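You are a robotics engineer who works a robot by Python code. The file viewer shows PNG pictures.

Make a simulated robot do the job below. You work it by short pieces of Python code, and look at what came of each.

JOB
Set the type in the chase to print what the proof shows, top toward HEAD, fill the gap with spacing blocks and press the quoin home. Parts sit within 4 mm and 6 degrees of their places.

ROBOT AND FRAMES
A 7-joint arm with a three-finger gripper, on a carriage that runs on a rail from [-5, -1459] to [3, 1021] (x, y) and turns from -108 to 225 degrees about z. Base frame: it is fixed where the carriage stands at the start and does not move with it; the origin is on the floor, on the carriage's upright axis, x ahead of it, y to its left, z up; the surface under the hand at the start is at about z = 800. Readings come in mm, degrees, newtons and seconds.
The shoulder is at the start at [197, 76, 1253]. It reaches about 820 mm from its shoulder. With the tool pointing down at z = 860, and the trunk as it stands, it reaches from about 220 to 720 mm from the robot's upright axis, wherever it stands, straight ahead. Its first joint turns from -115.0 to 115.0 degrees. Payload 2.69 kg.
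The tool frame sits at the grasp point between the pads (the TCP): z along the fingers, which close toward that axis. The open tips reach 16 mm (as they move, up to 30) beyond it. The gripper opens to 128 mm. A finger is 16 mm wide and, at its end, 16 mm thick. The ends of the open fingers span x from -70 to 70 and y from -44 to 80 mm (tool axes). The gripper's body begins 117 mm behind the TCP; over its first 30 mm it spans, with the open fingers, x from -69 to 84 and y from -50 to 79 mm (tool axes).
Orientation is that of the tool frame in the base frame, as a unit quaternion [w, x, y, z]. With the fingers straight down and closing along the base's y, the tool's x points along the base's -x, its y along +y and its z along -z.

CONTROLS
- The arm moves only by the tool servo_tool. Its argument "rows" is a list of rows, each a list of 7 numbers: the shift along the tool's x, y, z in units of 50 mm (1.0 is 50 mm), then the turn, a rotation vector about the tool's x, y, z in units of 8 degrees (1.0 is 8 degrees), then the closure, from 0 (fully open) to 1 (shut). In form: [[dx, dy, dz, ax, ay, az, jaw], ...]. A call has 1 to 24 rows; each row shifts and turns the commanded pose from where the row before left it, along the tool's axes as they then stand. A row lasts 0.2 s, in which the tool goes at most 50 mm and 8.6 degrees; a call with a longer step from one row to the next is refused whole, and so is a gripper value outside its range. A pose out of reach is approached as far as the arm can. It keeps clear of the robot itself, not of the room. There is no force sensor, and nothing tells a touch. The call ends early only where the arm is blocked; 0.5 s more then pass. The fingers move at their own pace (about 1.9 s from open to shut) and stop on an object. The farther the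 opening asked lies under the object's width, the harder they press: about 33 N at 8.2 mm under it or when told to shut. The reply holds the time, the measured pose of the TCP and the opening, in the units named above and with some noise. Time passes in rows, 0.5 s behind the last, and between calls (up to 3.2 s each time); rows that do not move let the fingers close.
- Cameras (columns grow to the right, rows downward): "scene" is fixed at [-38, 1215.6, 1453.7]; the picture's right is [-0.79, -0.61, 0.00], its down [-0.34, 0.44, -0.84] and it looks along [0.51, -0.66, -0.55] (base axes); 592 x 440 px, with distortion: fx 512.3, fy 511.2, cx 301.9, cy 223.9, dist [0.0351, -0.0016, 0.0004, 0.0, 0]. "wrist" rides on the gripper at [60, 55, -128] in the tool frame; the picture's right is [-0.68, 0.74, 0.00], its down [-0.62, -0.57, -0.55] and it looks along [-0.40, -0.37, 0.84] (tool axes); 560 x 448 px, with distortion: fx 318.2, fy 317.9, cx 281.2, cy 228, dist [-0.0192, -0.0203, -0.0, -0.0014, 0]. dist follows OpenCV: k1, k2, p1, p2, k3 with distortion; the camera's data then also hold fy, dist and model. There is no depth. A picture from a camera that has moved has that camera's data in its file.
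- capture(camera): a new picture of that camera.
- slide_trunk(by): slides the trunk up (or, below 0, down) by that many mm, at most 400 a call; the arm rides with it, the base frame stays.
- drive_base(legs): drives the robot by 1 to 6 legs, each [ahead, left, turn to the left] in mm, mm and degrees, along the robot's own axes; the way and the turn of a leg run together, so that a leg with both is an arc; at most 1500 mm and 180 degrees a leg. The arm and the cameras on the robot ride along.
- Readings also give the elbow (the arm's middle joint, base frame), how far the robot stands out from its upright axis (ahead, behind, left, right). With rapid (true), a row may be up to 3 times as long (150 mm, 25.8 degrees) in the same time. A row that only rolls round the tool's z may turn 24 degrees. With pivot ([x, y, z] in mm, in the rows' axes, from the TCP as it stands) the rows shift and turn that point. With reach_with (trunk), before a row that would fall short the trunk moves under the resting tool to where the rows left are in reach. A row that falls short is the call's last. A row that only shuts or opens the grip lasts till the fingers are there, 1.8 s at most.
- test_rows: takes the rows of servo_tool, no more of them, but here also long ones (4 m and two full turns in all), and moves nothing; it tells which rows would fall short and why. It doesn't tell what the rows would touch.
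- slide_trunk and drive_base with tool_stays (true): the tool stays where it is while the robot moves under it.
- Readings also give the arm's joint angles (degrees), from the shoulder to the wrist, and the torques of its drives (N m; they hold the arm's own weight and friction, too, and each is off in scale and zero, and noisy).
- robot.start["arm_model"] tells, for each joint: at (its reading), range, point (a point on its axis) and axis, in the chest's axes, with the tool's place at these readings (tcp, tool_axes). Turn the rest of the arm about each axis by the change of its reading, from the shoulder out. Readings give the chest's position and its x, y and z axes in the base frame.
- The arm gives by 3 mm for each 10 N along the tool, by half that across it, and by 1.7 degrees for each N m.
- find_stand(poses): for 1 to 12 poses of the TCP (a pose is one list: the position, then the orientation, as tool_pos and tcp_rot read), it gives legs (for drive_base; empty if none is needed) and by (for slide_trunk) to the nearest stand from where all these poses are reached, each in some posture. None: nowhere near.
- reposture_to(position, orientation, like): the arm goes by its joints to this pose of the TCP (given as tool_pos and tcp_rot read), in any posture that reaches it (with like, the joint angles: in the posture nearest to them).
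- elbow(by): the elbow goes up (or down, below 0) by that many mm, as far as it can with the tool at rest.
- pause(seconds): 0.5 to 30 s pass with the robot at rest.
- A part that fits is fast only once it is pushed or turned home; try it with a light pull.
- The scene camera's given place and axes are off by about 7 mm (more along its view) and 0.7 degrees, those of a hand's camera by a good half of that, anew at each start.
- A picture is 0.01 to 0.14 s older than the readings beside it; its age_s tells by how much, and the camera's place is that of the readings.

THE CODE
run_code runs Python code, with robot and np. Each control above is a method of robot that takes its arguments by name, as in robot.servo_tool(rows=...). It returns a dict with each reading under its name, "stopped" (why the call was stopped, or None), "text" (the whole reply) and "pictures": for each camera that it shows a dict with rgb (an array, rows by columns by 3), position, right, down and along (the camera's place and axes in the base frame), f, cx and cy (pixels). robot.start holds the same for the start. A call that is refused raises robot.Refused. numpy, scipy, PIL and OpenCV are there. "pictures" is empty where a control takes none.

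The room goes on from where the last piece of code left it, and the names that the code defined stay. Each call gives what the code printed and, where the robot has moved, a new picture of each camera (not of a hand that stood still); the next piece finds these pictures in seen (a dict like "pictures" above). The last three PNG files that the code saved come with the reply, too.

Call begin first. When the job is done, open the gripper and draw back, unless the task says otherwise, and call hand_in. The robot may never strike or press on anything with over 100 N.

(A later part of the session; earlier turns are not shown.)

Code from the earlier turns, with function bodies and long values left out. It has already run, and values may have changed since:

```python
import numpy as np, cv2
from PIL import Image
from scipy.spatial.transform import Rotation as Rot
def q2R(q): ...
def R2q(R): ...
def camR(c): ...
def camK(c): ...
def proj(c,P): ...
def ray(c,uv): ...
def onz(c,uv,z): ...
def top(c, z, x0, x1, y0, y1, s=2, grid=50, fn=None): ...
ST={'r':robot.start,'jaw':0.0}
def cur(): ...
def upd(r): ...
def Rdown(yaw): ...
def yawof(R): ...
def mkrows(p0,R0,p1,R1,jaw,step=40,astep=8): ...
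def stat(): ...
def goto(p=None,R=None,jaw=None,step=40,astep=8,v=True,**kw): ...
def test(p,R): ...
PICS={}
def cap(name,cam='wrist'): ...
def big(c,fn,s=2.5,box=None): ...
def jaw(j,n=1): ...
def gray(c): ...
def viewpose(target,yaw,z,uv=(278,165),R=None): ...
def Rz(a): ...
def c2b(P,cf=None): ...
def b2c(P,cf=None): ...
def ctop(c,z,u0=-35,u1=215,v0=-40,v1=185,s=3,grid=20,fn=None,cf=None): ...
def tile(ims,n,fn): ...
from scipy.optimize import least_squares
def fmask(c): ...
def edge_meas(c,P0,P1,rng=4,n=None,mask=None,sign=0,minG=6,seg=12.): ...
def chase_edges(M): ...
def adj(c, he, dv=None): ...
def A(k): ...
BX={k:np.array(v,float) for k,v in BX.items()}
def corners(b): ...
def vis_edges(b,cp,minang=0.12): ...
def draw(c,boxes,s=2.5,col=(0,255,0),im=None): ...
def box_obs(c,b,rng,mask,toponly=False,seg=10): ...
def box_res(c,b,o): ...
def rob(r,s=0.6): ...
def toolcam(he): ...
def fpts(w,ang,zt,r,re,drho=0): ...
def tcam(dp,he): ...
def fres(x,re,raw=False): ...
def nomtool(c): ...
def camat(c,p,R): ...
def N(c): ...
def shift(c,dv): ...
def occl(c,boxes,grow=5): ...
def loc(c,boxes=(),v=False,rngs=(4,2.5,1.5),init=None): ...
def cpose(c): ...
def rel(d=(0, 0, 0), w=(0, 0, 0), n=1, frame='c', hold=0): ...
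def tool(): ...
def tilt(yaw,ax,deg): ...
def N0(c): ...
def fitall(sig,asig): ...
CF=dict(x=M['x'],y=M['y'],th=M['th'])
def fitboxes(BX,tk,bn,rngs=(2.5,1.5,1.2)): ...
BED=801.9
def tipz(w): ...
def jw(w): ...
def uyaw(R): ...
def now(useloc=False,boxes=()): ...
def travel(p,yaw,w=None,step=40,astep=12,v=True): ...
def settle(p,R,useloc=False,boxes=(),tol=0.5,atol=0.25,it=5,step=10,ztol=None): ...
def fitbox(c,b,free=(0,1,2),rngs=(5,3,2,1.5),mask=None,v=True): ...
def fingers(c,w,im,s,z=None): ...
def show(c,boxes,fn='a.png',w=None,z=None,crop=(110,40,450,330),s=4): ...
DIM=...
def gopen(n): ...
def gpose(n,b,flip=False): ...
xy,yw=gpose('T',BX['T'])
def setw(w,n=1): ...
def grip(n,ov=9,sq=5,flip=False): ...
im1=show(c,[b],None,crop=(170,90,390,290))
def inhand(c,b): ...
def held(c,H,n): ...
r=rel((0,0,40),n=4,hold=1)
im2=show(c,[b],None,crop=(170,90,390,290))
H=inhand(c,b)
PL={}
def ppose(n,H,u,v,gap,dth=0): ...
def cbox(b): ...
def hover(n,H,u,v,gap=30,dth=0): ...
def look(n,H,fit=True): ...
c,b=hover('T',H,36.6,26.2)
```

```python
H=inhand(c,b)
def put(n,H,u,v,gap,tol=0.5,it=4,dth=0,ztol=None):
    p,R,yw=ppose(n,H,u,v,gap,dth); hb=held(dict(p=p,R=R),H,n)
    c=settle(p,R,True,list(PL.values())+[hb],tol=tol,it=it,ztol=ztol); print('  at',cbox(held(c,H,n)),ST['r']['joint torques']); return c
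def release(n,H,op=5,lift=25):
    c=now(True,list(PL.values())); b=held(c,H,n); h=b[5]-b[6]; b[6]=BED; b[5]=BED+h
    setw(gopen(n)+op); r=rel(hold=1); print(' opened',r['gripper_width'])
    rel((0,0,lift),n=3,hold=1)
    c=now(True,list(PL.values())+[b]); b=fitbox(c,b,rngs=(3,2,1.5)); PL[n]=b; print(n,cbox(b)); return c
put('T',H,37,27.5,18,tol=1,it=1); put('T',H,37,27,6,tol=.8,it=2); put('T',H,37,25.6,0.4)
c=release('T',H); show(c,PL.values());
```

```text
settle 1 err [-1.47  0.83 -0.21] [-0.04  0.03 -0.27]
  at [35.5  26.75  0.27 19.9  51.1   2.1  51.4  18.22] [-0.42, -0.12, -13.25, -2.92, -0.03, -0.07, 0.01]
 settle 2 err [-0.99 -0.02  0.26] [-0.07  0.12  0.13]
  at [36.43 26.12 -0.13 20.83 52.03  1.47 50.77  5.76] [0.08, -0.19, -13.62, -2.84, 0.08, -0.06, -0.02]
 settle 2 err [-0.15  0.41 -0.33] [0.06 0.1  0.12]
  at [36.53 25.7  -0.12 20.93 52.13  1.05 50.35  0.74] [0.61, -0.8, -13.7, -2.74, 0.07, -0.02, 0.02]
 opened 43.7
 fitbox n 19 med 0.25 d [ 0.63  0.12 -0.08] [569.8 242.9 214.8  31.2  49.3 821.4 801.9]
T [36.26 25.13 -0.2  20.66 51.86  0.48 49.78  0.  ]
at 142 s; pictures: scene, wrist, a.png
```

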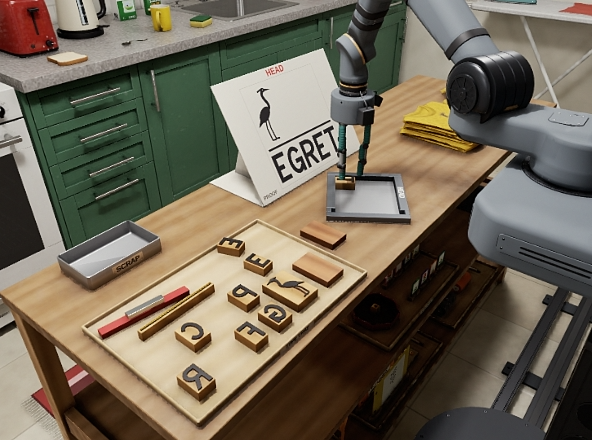

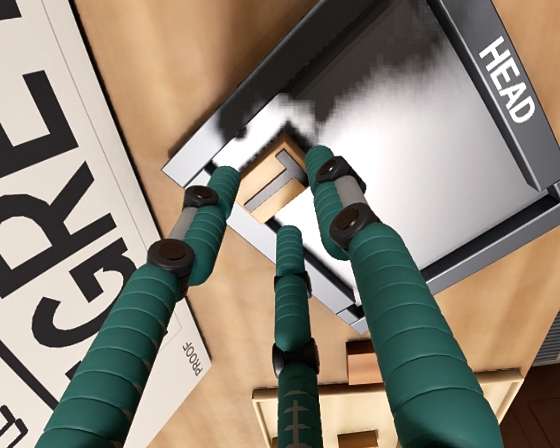

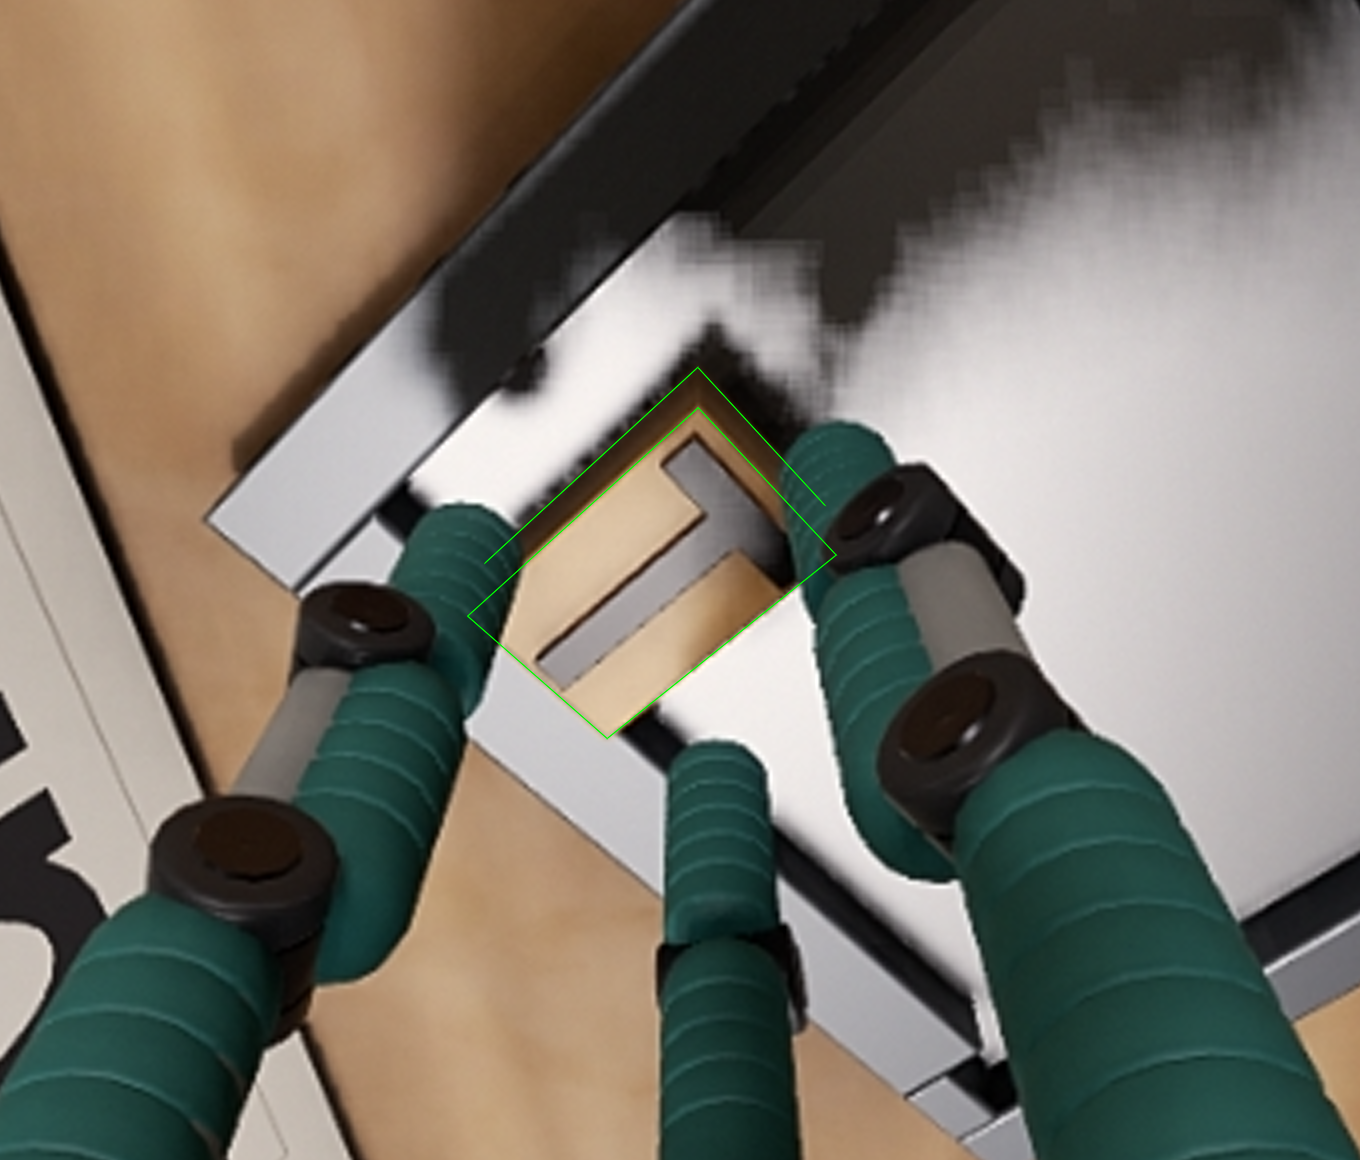

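```python
def cb(n,u,v,th=0):
    p=c2b([u,v,0])[0]; h=BX[n][5]-BX[n][6]
    return np.array([p[0],p[1],CF['th']+90+th,BX[n][3],BX[n][4],BED+h,BED])
def push(d,face0,face1,lat,w=12,h=8,gap=4,safe=27,lat1=None,boxes=None,back=3):
    """two fingers push along d ('-u','+u','-v','+v'); face0/face1: coordinate of the pushed face before/after; lat: other coordinate"""
    sgn=-1 if d[0]=='-' else 1; ax=0 if d[1]=='u' else 1
    yw=CF['th']+{'-u':-90,'+u':90,'-v':0,'+v':-180}[d]
    if yw>195: yw-=360
    off=(w/2+8)/2+8; R=Rdown(yw); boxes=list(PL.values()) if boxes is None else boxes
    def P(f,l,z):
        q=[0,0,BED+z+tipz(w)]; q[ax]=f-sgn*off; q[1-ax]=l; return c2b(q)[0]
    c=now()
    if c['p'][2]<BED+safe+30: travel([*c['p'][:2],BED+safe+34],uyaw(c['R']),v=False)
    travel(P(face0-sgn*gap,lat,safe+6),yw,w=w,v=False); rel(hold=2)
    settle(P(face0-sgn*gap,lat,safe),R,True,boxes,tol=1,it=2)
    c=settle(P(face0-sgn*gap,lat,h),R,True,boxes,tol=0.8,it=3)
    lat1=lat if lat1 is None else lat1
    if abs(face1-face0)>4: settle(P(face1-sgn*2.5,lat1,h),R,True,boxes,tol=1,it=1,step=3)
    c=now(True,boxes); e=P(face1,lat1,h)-c['p']; rel(e,n=4,frame='b',hold=1)
    c=now(True,boxes); q=b2c(c['p'])[0]; print('pusher face at',round(q[ax]+sgn*off,2),'target',face1,'lat',q[1-ax].round(1),'h',(q[2]-BED-tipz(w)).round(1),ST['r']['joint torques'],ST['r']['gripper_width'])
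    dd=[0,0,0]; dd[ax]=-sgn*back; rel(dd); rel((0,0,safe+8-h),n=3,hold=1)
    return now(True,boxes)
def refit(c,names,rngs=(3,2,1.5)):
    for n in names:
        others=[PL[k] for k in PL if k!=n]
        PL[n]=fitbox(c,PL[n],rngs=rngs,v=False); print(n,cbox(PL[n]))
c=push('-u',51.9,31.2,26)
PL['T']=cb('T',15.6,25); refit(c,['T']); show(c,PL.values());
```

```text
settle 1 err [-0.73 -0.25  0.11] [-0.14 -0.05  0.09]
 settle 3 err [-0.69 -0.19 -0.09] [-0.18  0.09  0.24]
 settle 1 err [1.57 0.1  0.88] [ 0.15 -0.45 -0.3 ]
pusher face at 32.35 target 31.2 lat 26.3 h 8.4 [-0.08, -0.69, -13.79, -2.83, -0.07, 0.16, 0.06] 11.5
T [17.07 25.96  0.18  1.47 32.67  1.31 50.61  0.  ]
at 154 s; pictures: scene, wrist, a.png
```

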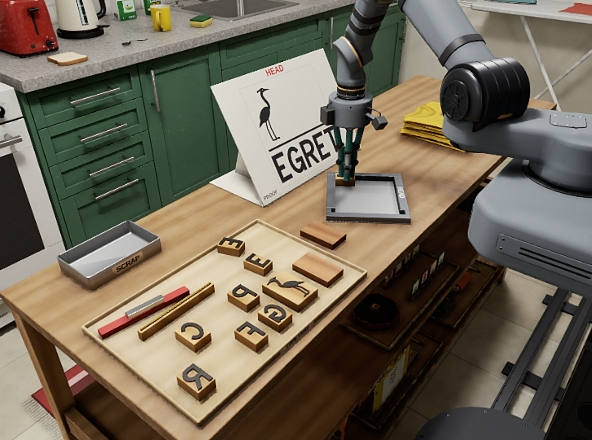

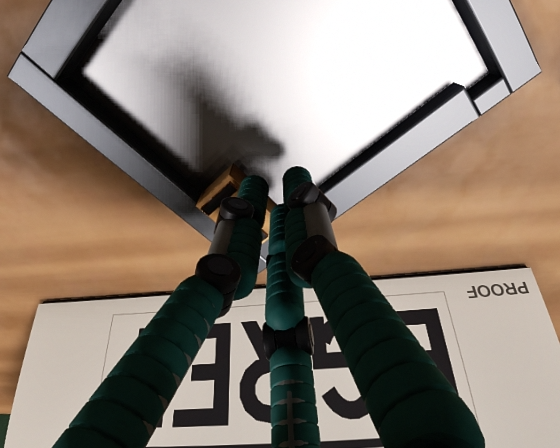

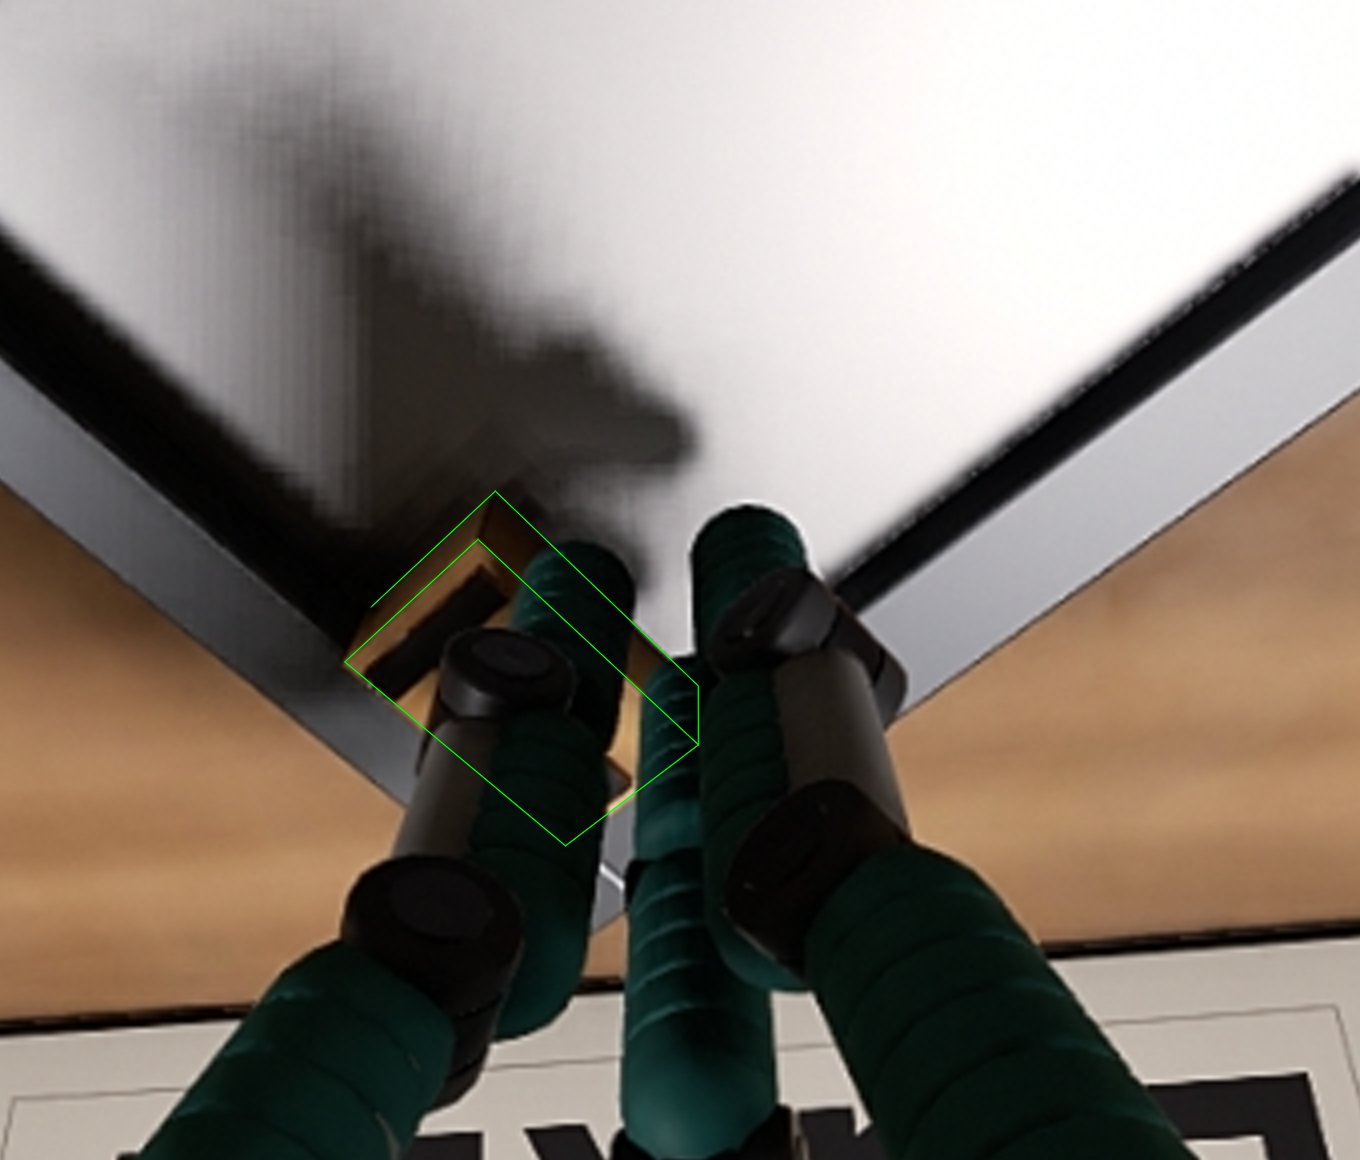

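```python
def bview(c,b,z,s=8,m=8):
    w,l=b[3]/2+m,b[4]/2+m
    a=np.arange(-w,w,1/s)+.5/s; bb=l-np.arange(0,2*l,1/s)-.5/s
    Aa,Bb=np.meshgrid(a,bb); th=np.radians(b[2]); up=np.array([np.cos(th),np.sin(th)]); rt=np.array([up[1],-up[0]])
    P=np.c_[np.array(b[:2])+Aa.ravel()[:,None]*rt+Bb.ravel()[:,None]*up,np.full(Aa.size,z)]
    uv=proj(c,P).astype(np.float32)
    return cv2.remap(c['rgb'],uv[:,0].reshape(Aa.shape),uv[:,1].reshape(Aa.shape),cv2.INTER_CUBIC)
c=now(); travel([*c['p'][:2],915],35,v=False)
ims=[]
for n in ['E1','E2']:
    p,R=viewpose([*BX[n][:2],824],42,885,uv=(278,70)); travel(p,42,w=127.6); rel(hold=3)
    c=now(); PICS['v'+n]=c; BX[n]=fitbox(c,BX[n],rngs=(3,2,1.5)); ims.append(bview(c,BX[n],826,s=12))
tile(ims,2,'a.png')
```

```text
t 157.1 pos [579.8 634.9 885.4] yaw 42.1 zax [ 0.003 -0.001 -1.   ] w 128.0 J [-43.1, 23.5, 52.8, 86.6, -12.5, 47.0, -34.3] base [1.4, 383.6, 0.2]
 fitbox n 19 med 0.12 d [ 0.29 -0.51 -0.48] [518.6 630.    5.7  29.9  49.3 823.5 804. ]
t 159.3 pos [660.7 620.1 885.4] yaw 42.1 zax [-0.001 -0.003 -1.   ] w 128.0 J [-31.6, 13.2, 65.5, 57.3, -18.6, 67.4, -41.8] base [1.4, 383.7, 0.2]
 fitbox n 19 med 0.1 d [0.26 1.57 0.31] [602.8 623.2  19.9  29.9  49.3 823.5 804. ]
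at 160 s; pictures: scene, wrist, a.png
```

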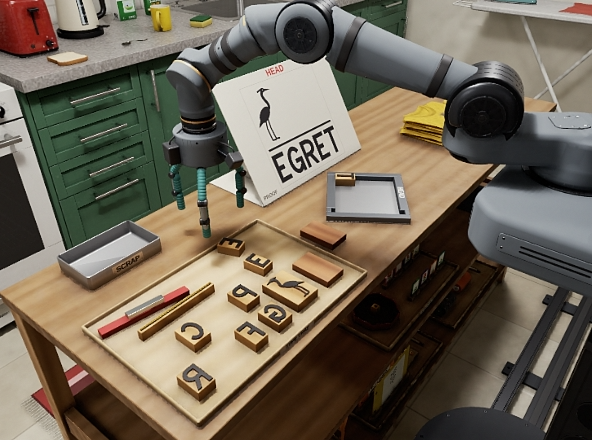

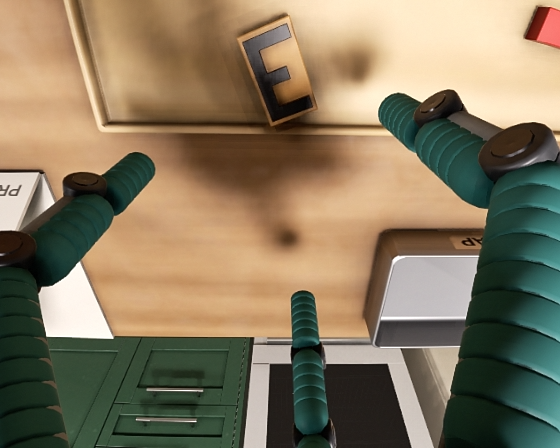

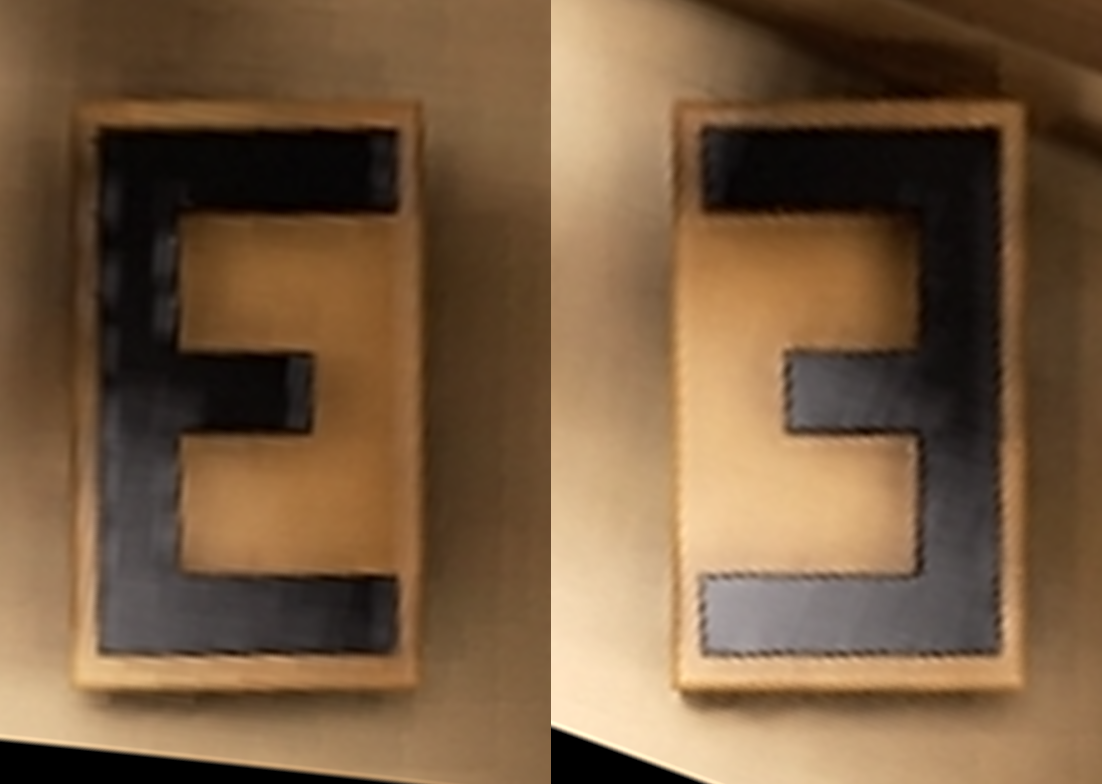

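```python
def approach(n,flip=False,extra=10,others=()):
    xy,yw=gpose(n,BX[n],flip); c=now()
    if c['p'][2]<905: travel([*c['p'][:2],915],uyaw(c['R']),v=False)
    travel([*xy,915],yw,w=gopen(n)+extra,v=False); rel(hold=4)
    travel([*xy,BX[n][5]+48],yw)
    c=now(); BX[n]=fitbox(c,BX[n],rngs=(4,2.5,1.5)); return c
def pick(n,flip=False,ov=9,sq=5,crop=(170,90,390,290),s=4):
    c=grip(n,ov,sq,flip); b=BX[n].copy(); b[2]+=180*flip
    b=fitbox(c,b,rngs=(3,2,1.5)); H=inhand(c,b); print('in hand',H.round(2)); im1=show(c,[b],None,crop=crop,s=s)
    r=rel((0,0,40),n=4,hold=1); print(r['gripper_width'])
    c=now(); b=fitbox(c,held(c,H,n),rngs=(3,2,1.5)); H=inhand(c,b); print('in hand',H.round(2))
    im2=show(c,[b],None,crop=crop,s=s); tile([im1,im2],2,'b.png'); return H
c=approach('E2'); show(c,[BX['E2']],w=gopen('E2')+10,z=823.5,s=3);
```

```text
t 166.4 pos [608.2 626.3 870.5] yaw -70.0 zax [-0.     0.003 -1.   ] w 46.7 J [-57.3, 43.9, 63.8, 65.9, -15.7, 58.9, 67.7] base [1.4, 383.6, 0.2]
 fitbox n 12 med 0.06 d [-0.55 -1.95 -0.22] [602.2 621.3  19.7  29.9  49.3 823.5 804. ]
at 166 s; pictures: scene, wrist, a.png
```

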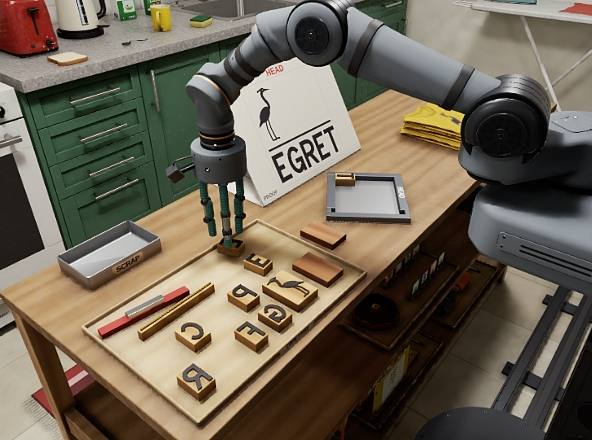

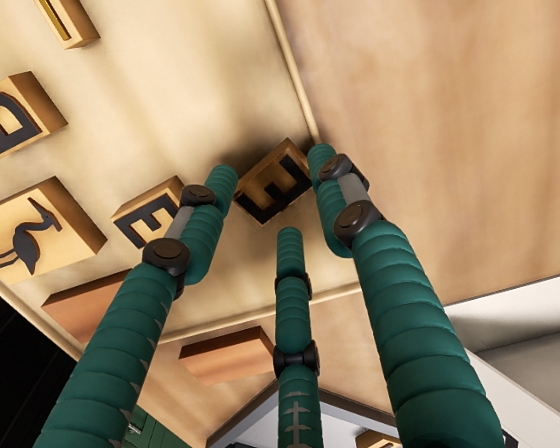

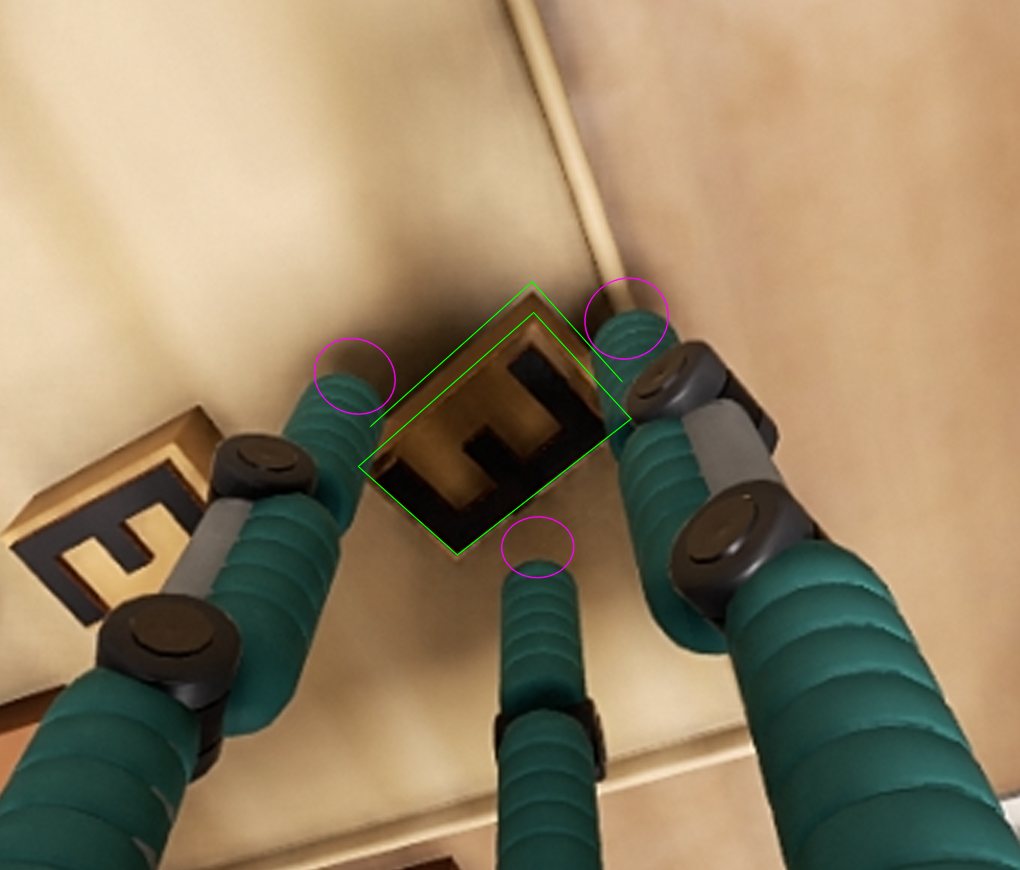

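```python
BX['E2'][:3]=[602.5,622.2,19.8]
def Hnom(n,z): return np.array([0,gopen(n)/2-DIM[n][1]/2,z,0])
def pick(n,flip=False,ov=9,sq=5,crop=(170,90,390,290),s=4):
    c=grip(n,ov,sq,flip); z=(c['R'].T@(np.r_[c['p'][:2],BX[n][5]]-c['p']))[2]
    H=Hnom(n,z); im1=show(c,[held(c,H,n)],None,crop=crop,s=s)
    r=rel((0,0,40),n=4,hold=1); print(r['gripper_width'])
    c=now(); b=fitbox(c,held(c,H,n),rngs=(1.5,1.2)); print('in hand',inhand(c,b).round(2),'nominal',H.round(2))
    im2=show(c,[held(c,H,n)],None,crop=crop,s=s); tile([im1,im2],2,'b.png'); return H
def look(n,H,fit=True):
    c0=now(); hb=held(c0,H,n); c=loc(PICS['x'],list(PL.values())+[hb],v=True)
    b=held(c,H,n)
    if fit: b2=fitbox(c,b,rngs=(1.5,1.2),v=False); print(' in hand fit',inhand(c,b2).round(2))
    print(' chase',cbox(b),'w',ST['r']['gripper_width']); return c,b
H=pick('E2')
c,b=hover('E2',H,68.5,27.5); show(c,[b]+list(PL.values()));
```

```text
settle 2 err [-1.6  -0.08 -0.89] [-0.07  0.05  0.3 ]
 settle 3 err [-0.57  0.33  0.03] [ 0.03 -0.22  0.12]
width 35.5 expected 37.0 [0.21, -0.31, -16.5, -3.96, 0.05, 0.0, 0.07]
35.5
 fitbox n 12 med 0.35 d [-0.88 -0.14 -1.3 ] [601.2 621.9  18.3  29.9  49.3 864.1 844.6]
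in hand [ 0.17 -7.02 21.25 -1.3 ] nominal [ 0.   -6.15 21.24  0.  ]
t 179.4 pos [544.4 266.6 916.7] yaw 125.0 zax [ 0.     0.004 -1.   ] w 35.5 J [-15.3, 41.3, 39.9, 107.0, -9.6, 38.7, -161.0] base [1.4, 383.7, 0.2]
 loc n 75 med 0.62 dv [-0.01  0.89 -0.96 -0.02 -0.12  0.07]
 in hand fit [-0.07 -6.77 21.24 -0.72]
 chase [69.53 27.45  0.04 54.58 84.48  2.8  52.1  28.38] w 35.5
at 180 s; pictures: scene, wrist, b.png, a.png
```

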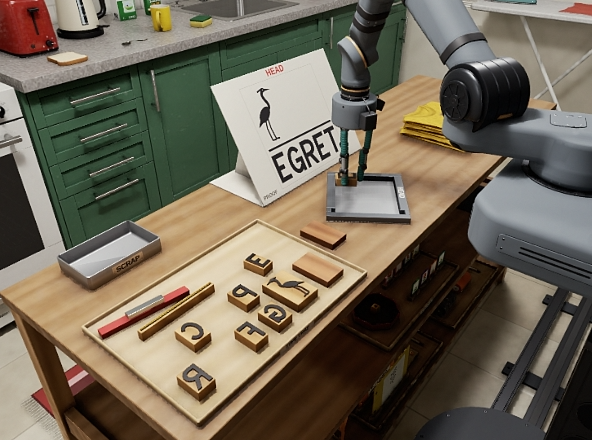

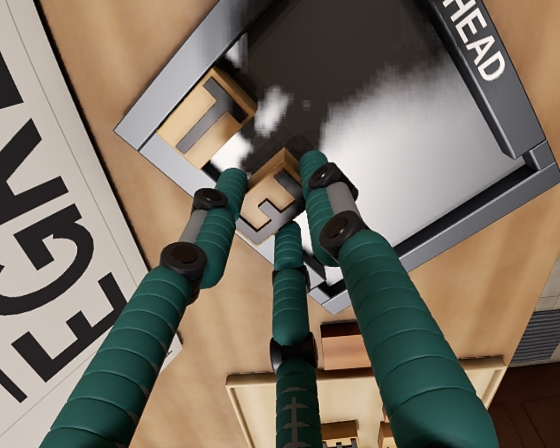

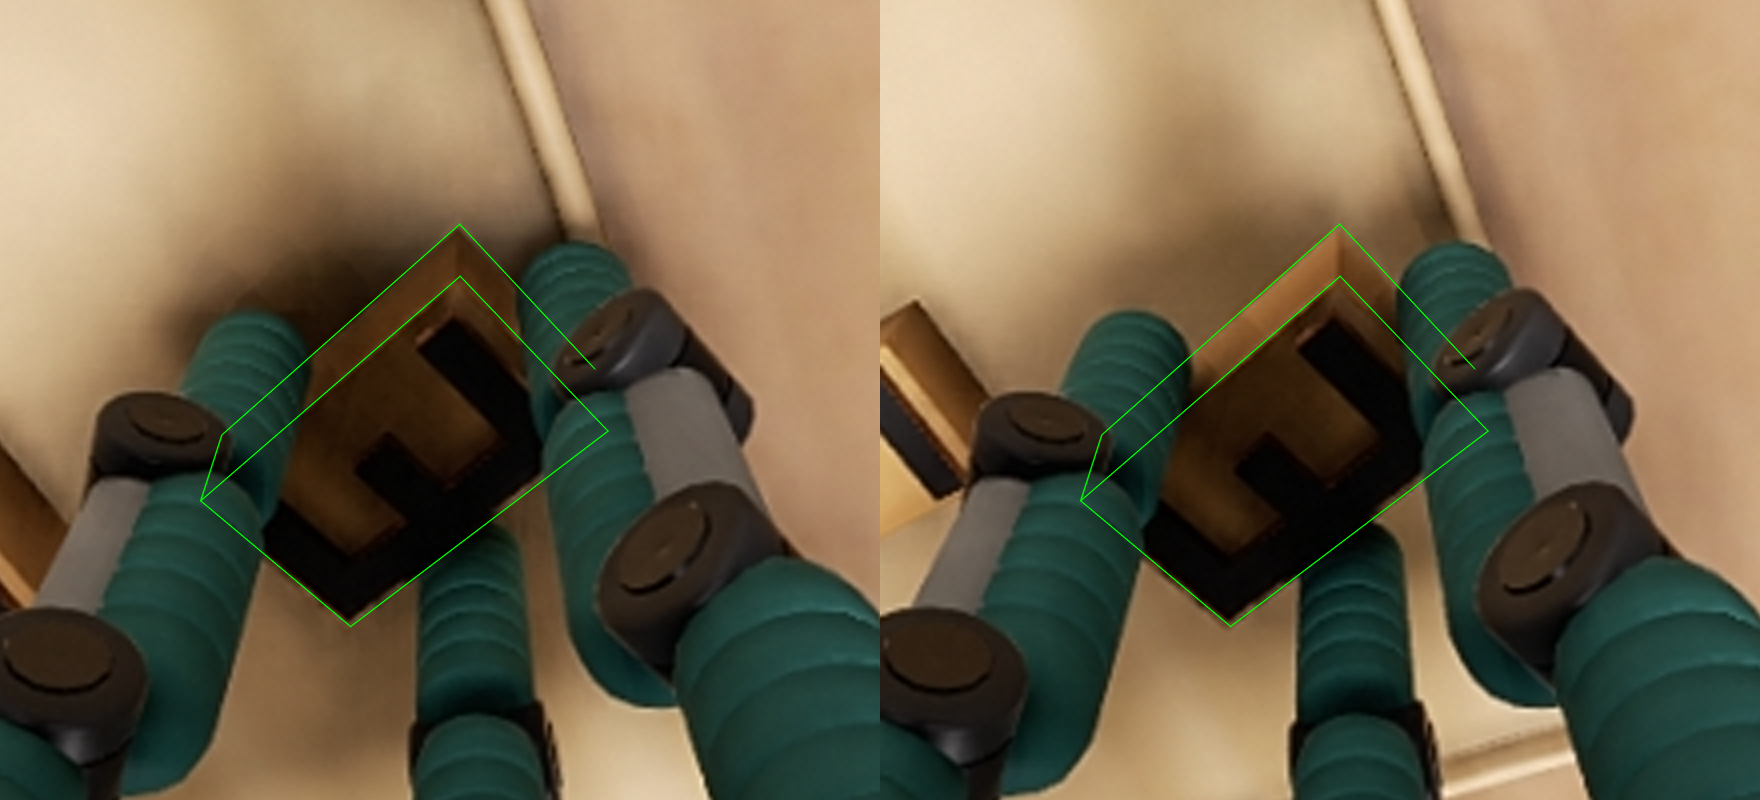

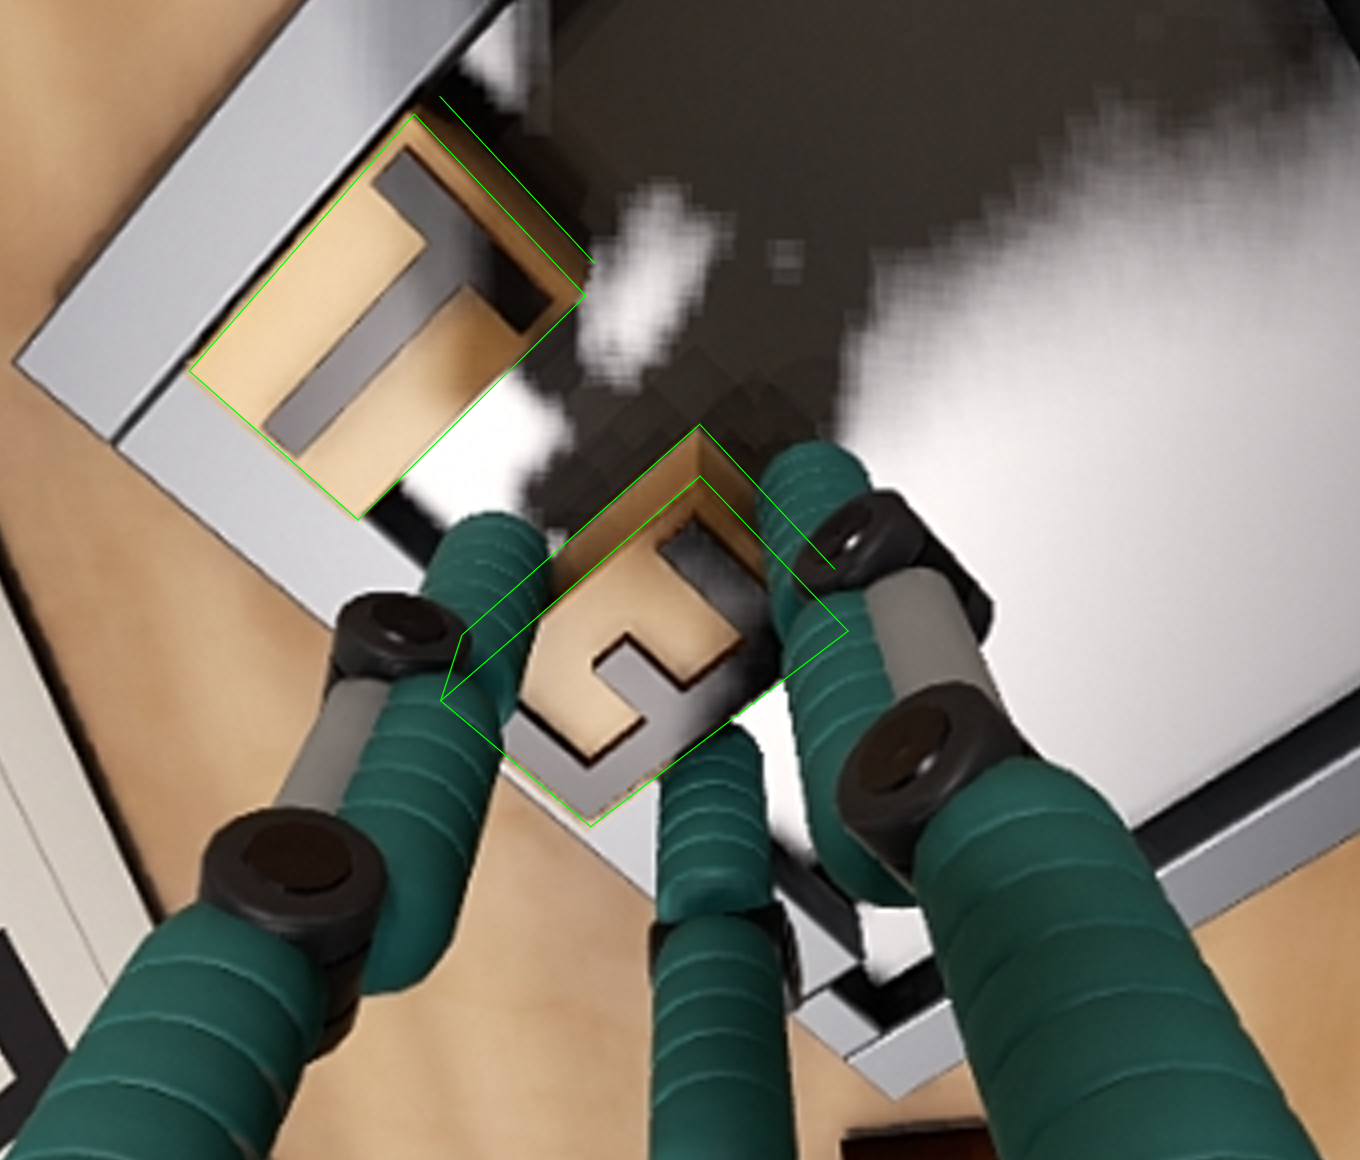

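```python
for n in ['E1','E2']: DIM[n]=(29.5,49.3); BX[n][3]=29.5
H[1]-=0.3
def release(n,H,op=5,lift=25):
    c=now(True,list(PL.values())); b=held(c,H,n); h=b[5]-b[6]; b[6]=BED; b[5]=BED+h
    setw(gopen(n)+op); r=rel(hold=1); print(' opened',r['gripper_width'])
    rel((0,0,lift),n=3,hold=1)
    c=now(True,list(PL.values())+[b]); b=fitbox(c,b,rngs=(2,1.5,1.2)); PL[n]=b; print(n,cbox(b)); return c
refit(c,['T'],(2,1.5))
n='E2';u=68.5
put(n,H,u,27.5,18,tol=1,it=1); put(n,H,u,27,6,tol=.8,it=2); put(n,H,u,25.6,0.4)
c=release(n,H); im1=show(c,PL.values(),None,s=3)
q=cbox(PL[n]); c=push('-u',q[4],60.7,26)
PL[n]=cb(n,46.5,q[1]); refit(c,['T',n],(2.5,1.5)); im2=show(c,PL.values(),None,s=3); tile([im1,im2],2,'a.png')
```

```text
T [16.58 25.53  0.42  0.98 32.18  0.88 50.18  0.  ]
 settle 1 err [-0.38  0.77  0.27] [ 0.1   0.08 -0.13]
  at [67.62 27.63  0.13 52.87 82.37  2.98 52.28 17.73] [0.1, 0.35, -13.45, -2.77, 0.04, -0.07, -0.05]
 settle 1 err [-0.43 -0.62 -0.07] [-0.02  0.1  -0.19]
  at [68.77 26.25  0.19 54.02 83.52  1.6  50.9   6.08] [-0.21, 0.39, -13.62, -2.3, 0.05, -0.05, 0.04]
 settle 2 err [-0.48  0.48  0.21] [ 0.14  0.17 -0.02]
  at [67.76 25.46  0.02 53.01 82.51  0.81 50.11  0.2 ] [-0.25, -1.22, -12.82, -1.93, 0.14, 0.14, -0.09]
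 opened 41.5
 fitbox n 20 med 0.16 d [ 0.46  0.4  -0.  ] [551.9 269.  215.   29.5  49.3 821.4 801.9]
E2 [67.83 24.88  0.01 53.08 82.58  0.23 49.53  0.  ]
 settle 1 err [0.14 0.81 0.55] [-0.03  0.11 -0.18]
 settle 1 err [ 0.27  0.67 -0.23] [-0.02 -0.03  0.  ]
 settle 1 err [-1.39 -0.21  0.91] [-0.08  0.09  0.02]
pusher face at 61.72 target 60.7 lat 26.7 h 9.0 [0.65, -0.24, -14.03, -2.99, -0.07, 0.02, 0.05] 11.5
T [16.14 25.76 -0.1   0.54 31.74  1.11 50.41  0.  ]
E2 [46.79 25.93 -0.08 32.04 61.54  1.28 50.58  0.  ]
at 196 s; pictures: scene, wrist
```

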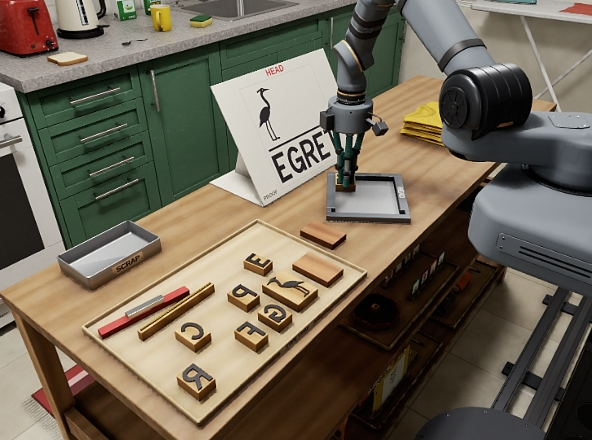

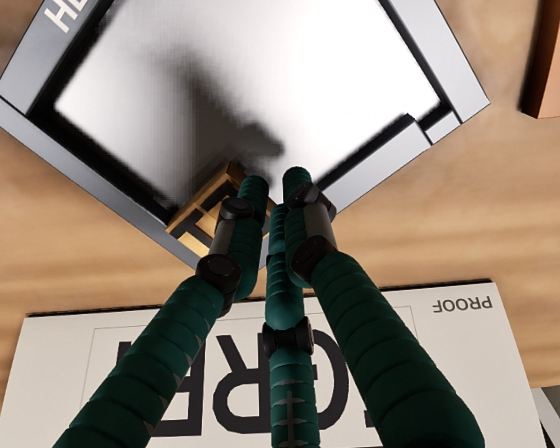

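```python
def approach(n,flip=False,extra=10):
    xy,yw=gpose(n,BX[n],flip); c=now()
    if c['p'][2]<905: travel([*c['p'][:2],915],uyaw(c['R']),v=False)
    travel([*xy,915],yw,w=gopen(n)+extra,v=False); rel(hold=4)
    travel([*xy,BX[n][5]+48],yw)
    c=now(); b=fitbox(c,BX[n],rngs=(2.5,1.5)); d=np.linalg.norm(b[:2]-BX[n][:2]); assert d<2.5,d
    BX[n][:3]=(b[:3]+BX[n][:3])/2; return c
n='R'; c=approach(n); H=pick(n)
u=61.6+20.5+DIM[n][0]/2
c,b=hover(n,H,u,27.5); show(c,[b]+list(PL.values()),s=3);
```

```text
t 202.5 pos [406.2 903.8 870.8] yaw -90.8 zax [-0.007  0.007 -1.   ] w 51.8 J [-79.7, 31.1, 65.8, 60.7, -16.2, 62.5, 122.3] base [1.4, 383.6, 0.2]
 fitbox n 26 med 0.44 d [-0.35  0.33 -1.4 ] [399.2 902.7  -2.4  33.5  49.3 823.5 804. ]
 settle 2 err [ 1.48 -0.15 -0.81] [-0.04  0.01  0.1 ]
 settle 4 err [ 1.01  0.59 -0.56] [-0.06 -0.15  0.15]
width 40.1 expected 41.2 [0.23, -0.44, -16.55, -4.23, 0.02, -0.03, -0.01]
40.1
 fitbox n 13 med 0.2 d [-0.48 -0.01 -0.41] [399.3 901.4  -2.3  33.5  49.3 863.3 843.8]
in hand [-0.03 -4.55 21.16 -0.41] nominal [ 0.   -4.07 21.16  0.  ]
t 216.9 pos [533.  290.6 919.6] yaw 125.2 zax [ 0.004 -0.005 -1.   ] w 40.1 J [-15.3, 38.2, 36.3, 113.6, -9.0, 34.3, -156.6] base [1.4, 383.7, 0.2]
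 loc n 64 med 0.46 dv [ 0.16 -0.75 -0.37 -0.03 -0.1  -0.02]
 in hand fit [-0.15 -4.24 21.16 -0.23]
 chase [101.12  26.7    0.24  84.37 117.87   2.05  51.35  27.84] w 40.1
at 218 s; pictures: scene, wrist, b.png, a.png
```

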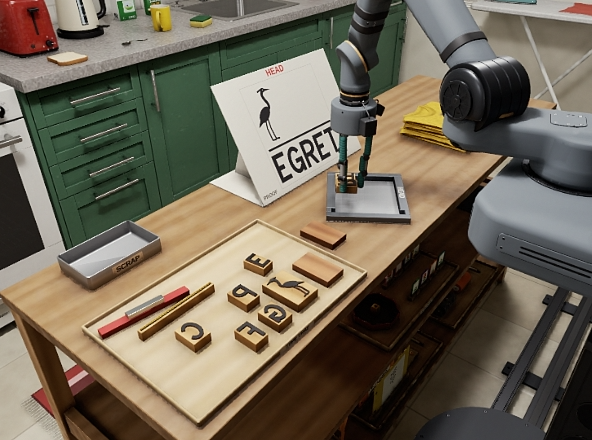

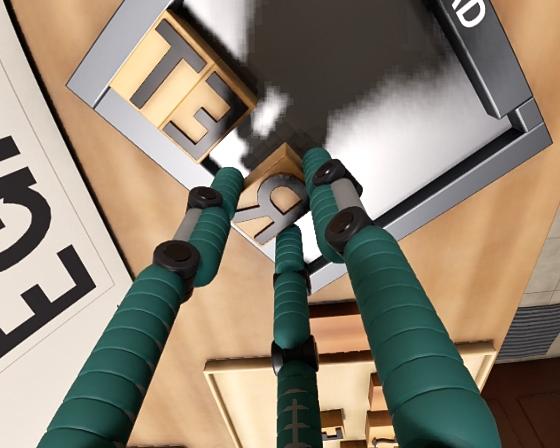

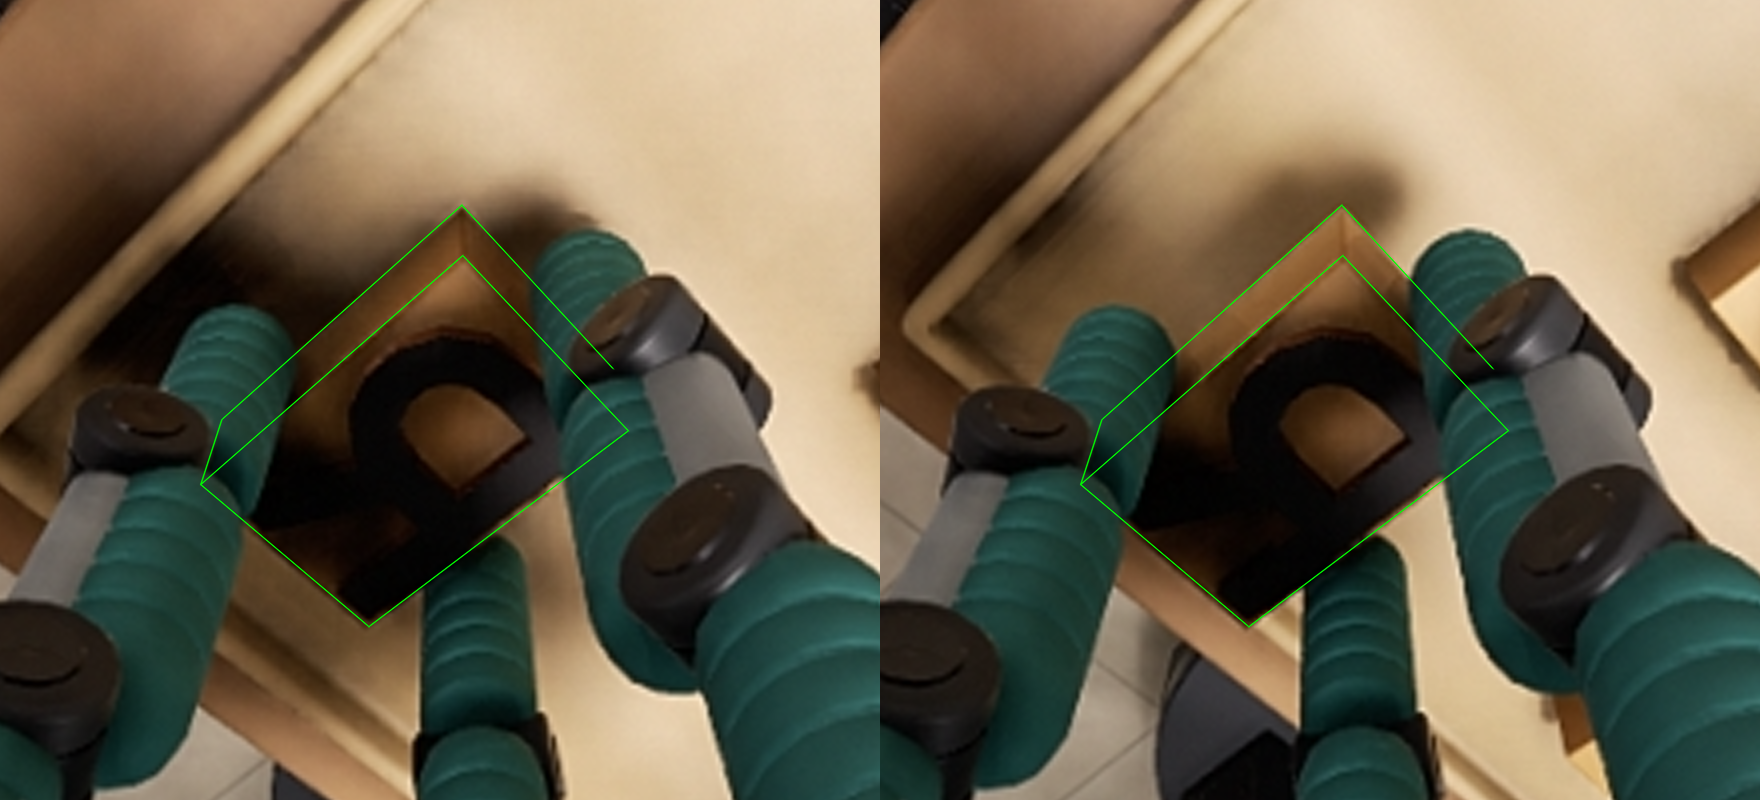

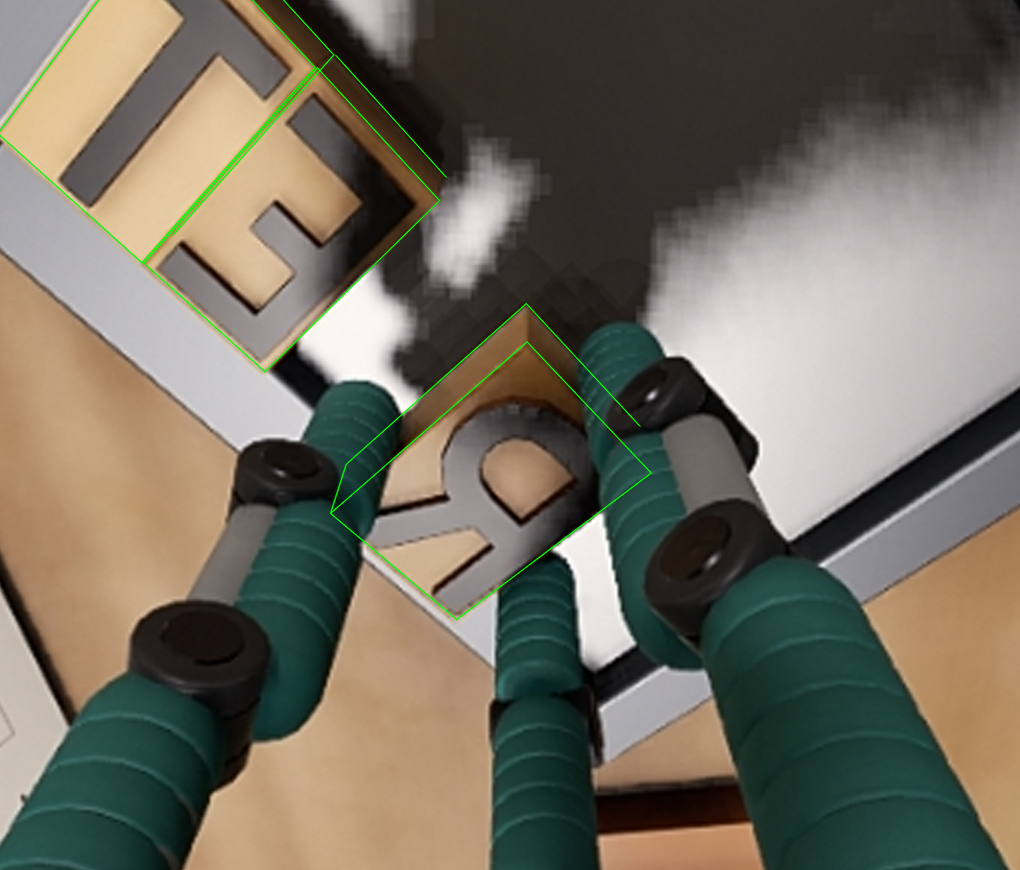

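```python
H[1]-=0.2
put(n,H,u,27.5,18,tol=1,it=1); put(n,H,u,27,6,tol=.8,it=2); put(n,H,u,25.6,0.4)
c=release(n,H)
q=cbox(PL[n]); c=push('-u',q[4],94.3,26)
PL[n]=cb(n,78.2,q[1]+.5); refit(c,['E2',n],(2.5,1.5))
n='G'; c=approach(n); show(c,[BX[k] for k in ['G','P','Hn','F']],w=gopen(n)+10,z=823.5,s=3);
```

```text
settle 1 err [ 0.6   0.47 -0.25] [ 0.32 -0.22  0.3 ]
  at [ 98.74  28.39  -0.3   81.99 115.49   3.74  53.04  18.22] [-0.14, 0.22, -12.71, -2.03, -0.09, 0.02, 0.01]
 settle 2 err [ 0.82 -0.34 -0.72] [ 0.15 -0.11  0.37]
  at [ 99.55  27.54  -0.37  82.8  116.3    2.89  52.19   6.71] [-0.02, -0.11, -12.54, -2.56, -0.11, 0.1, 0.03]
 settle 4 err [ 0.1  -0.84  0.32] [ 0.19 -0.16 -0.12]
  at [ 99.58  25.29   0.12  82.83 116.33   0.64  49.94   0.07] [-0.05, 0.0, -12.89, -1.87, 0.12, 0.05, -0.02]
 opened 45.8
 fitbox n 23 med 0.14 d [-0.21  0.21 -1.06] [533.1 294.9 214.   33.5  49.3 821.4 801.9]
R [ 99.88  25.34  -0.94  83.13 116.63   0.69  49.99   0.  ]
 settle 2 err [-0.48  0.56 -0.44] [-0.34  0.15  0.09]
 settle 3 err [-0.58  0.16  0.03] [ 0.36 -0.06 -0.25]
 settle 1 err [0.68 1.31 0.85] [-0.21 -0.19  0.05]
pusher face at 95.92 target 94.3 lat 26.1 h 8.7 [0.09, -0.26, -13.5, -2.45, 0.03, 0.09, 0.01] 12.1
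E2 [46.54 25.54  0.34 31.79 61.29  0.89 50.19  0.  ]
R [77.97 26.11  0.31 61.22 94.72  1.46 50.76  0.  ]
t 243.3 pos [400.6 723.5 872.5] yaw -90.8 zax [ 0.001 -0.004 -1.   ] w 53.7 J [-85.5, 56.0, 47.1, 104.9, -8.7, 32.5, 112.4] base [1.4, 383.6, 0.2]
 fitbox n 30 med 0.17 d [ 0.69  0.16 -0.28] [396.9 722.8  -1.3  35.2  49.3 823.5 804. ]
at 243 s; pictures: scene, wrist, a.png
```

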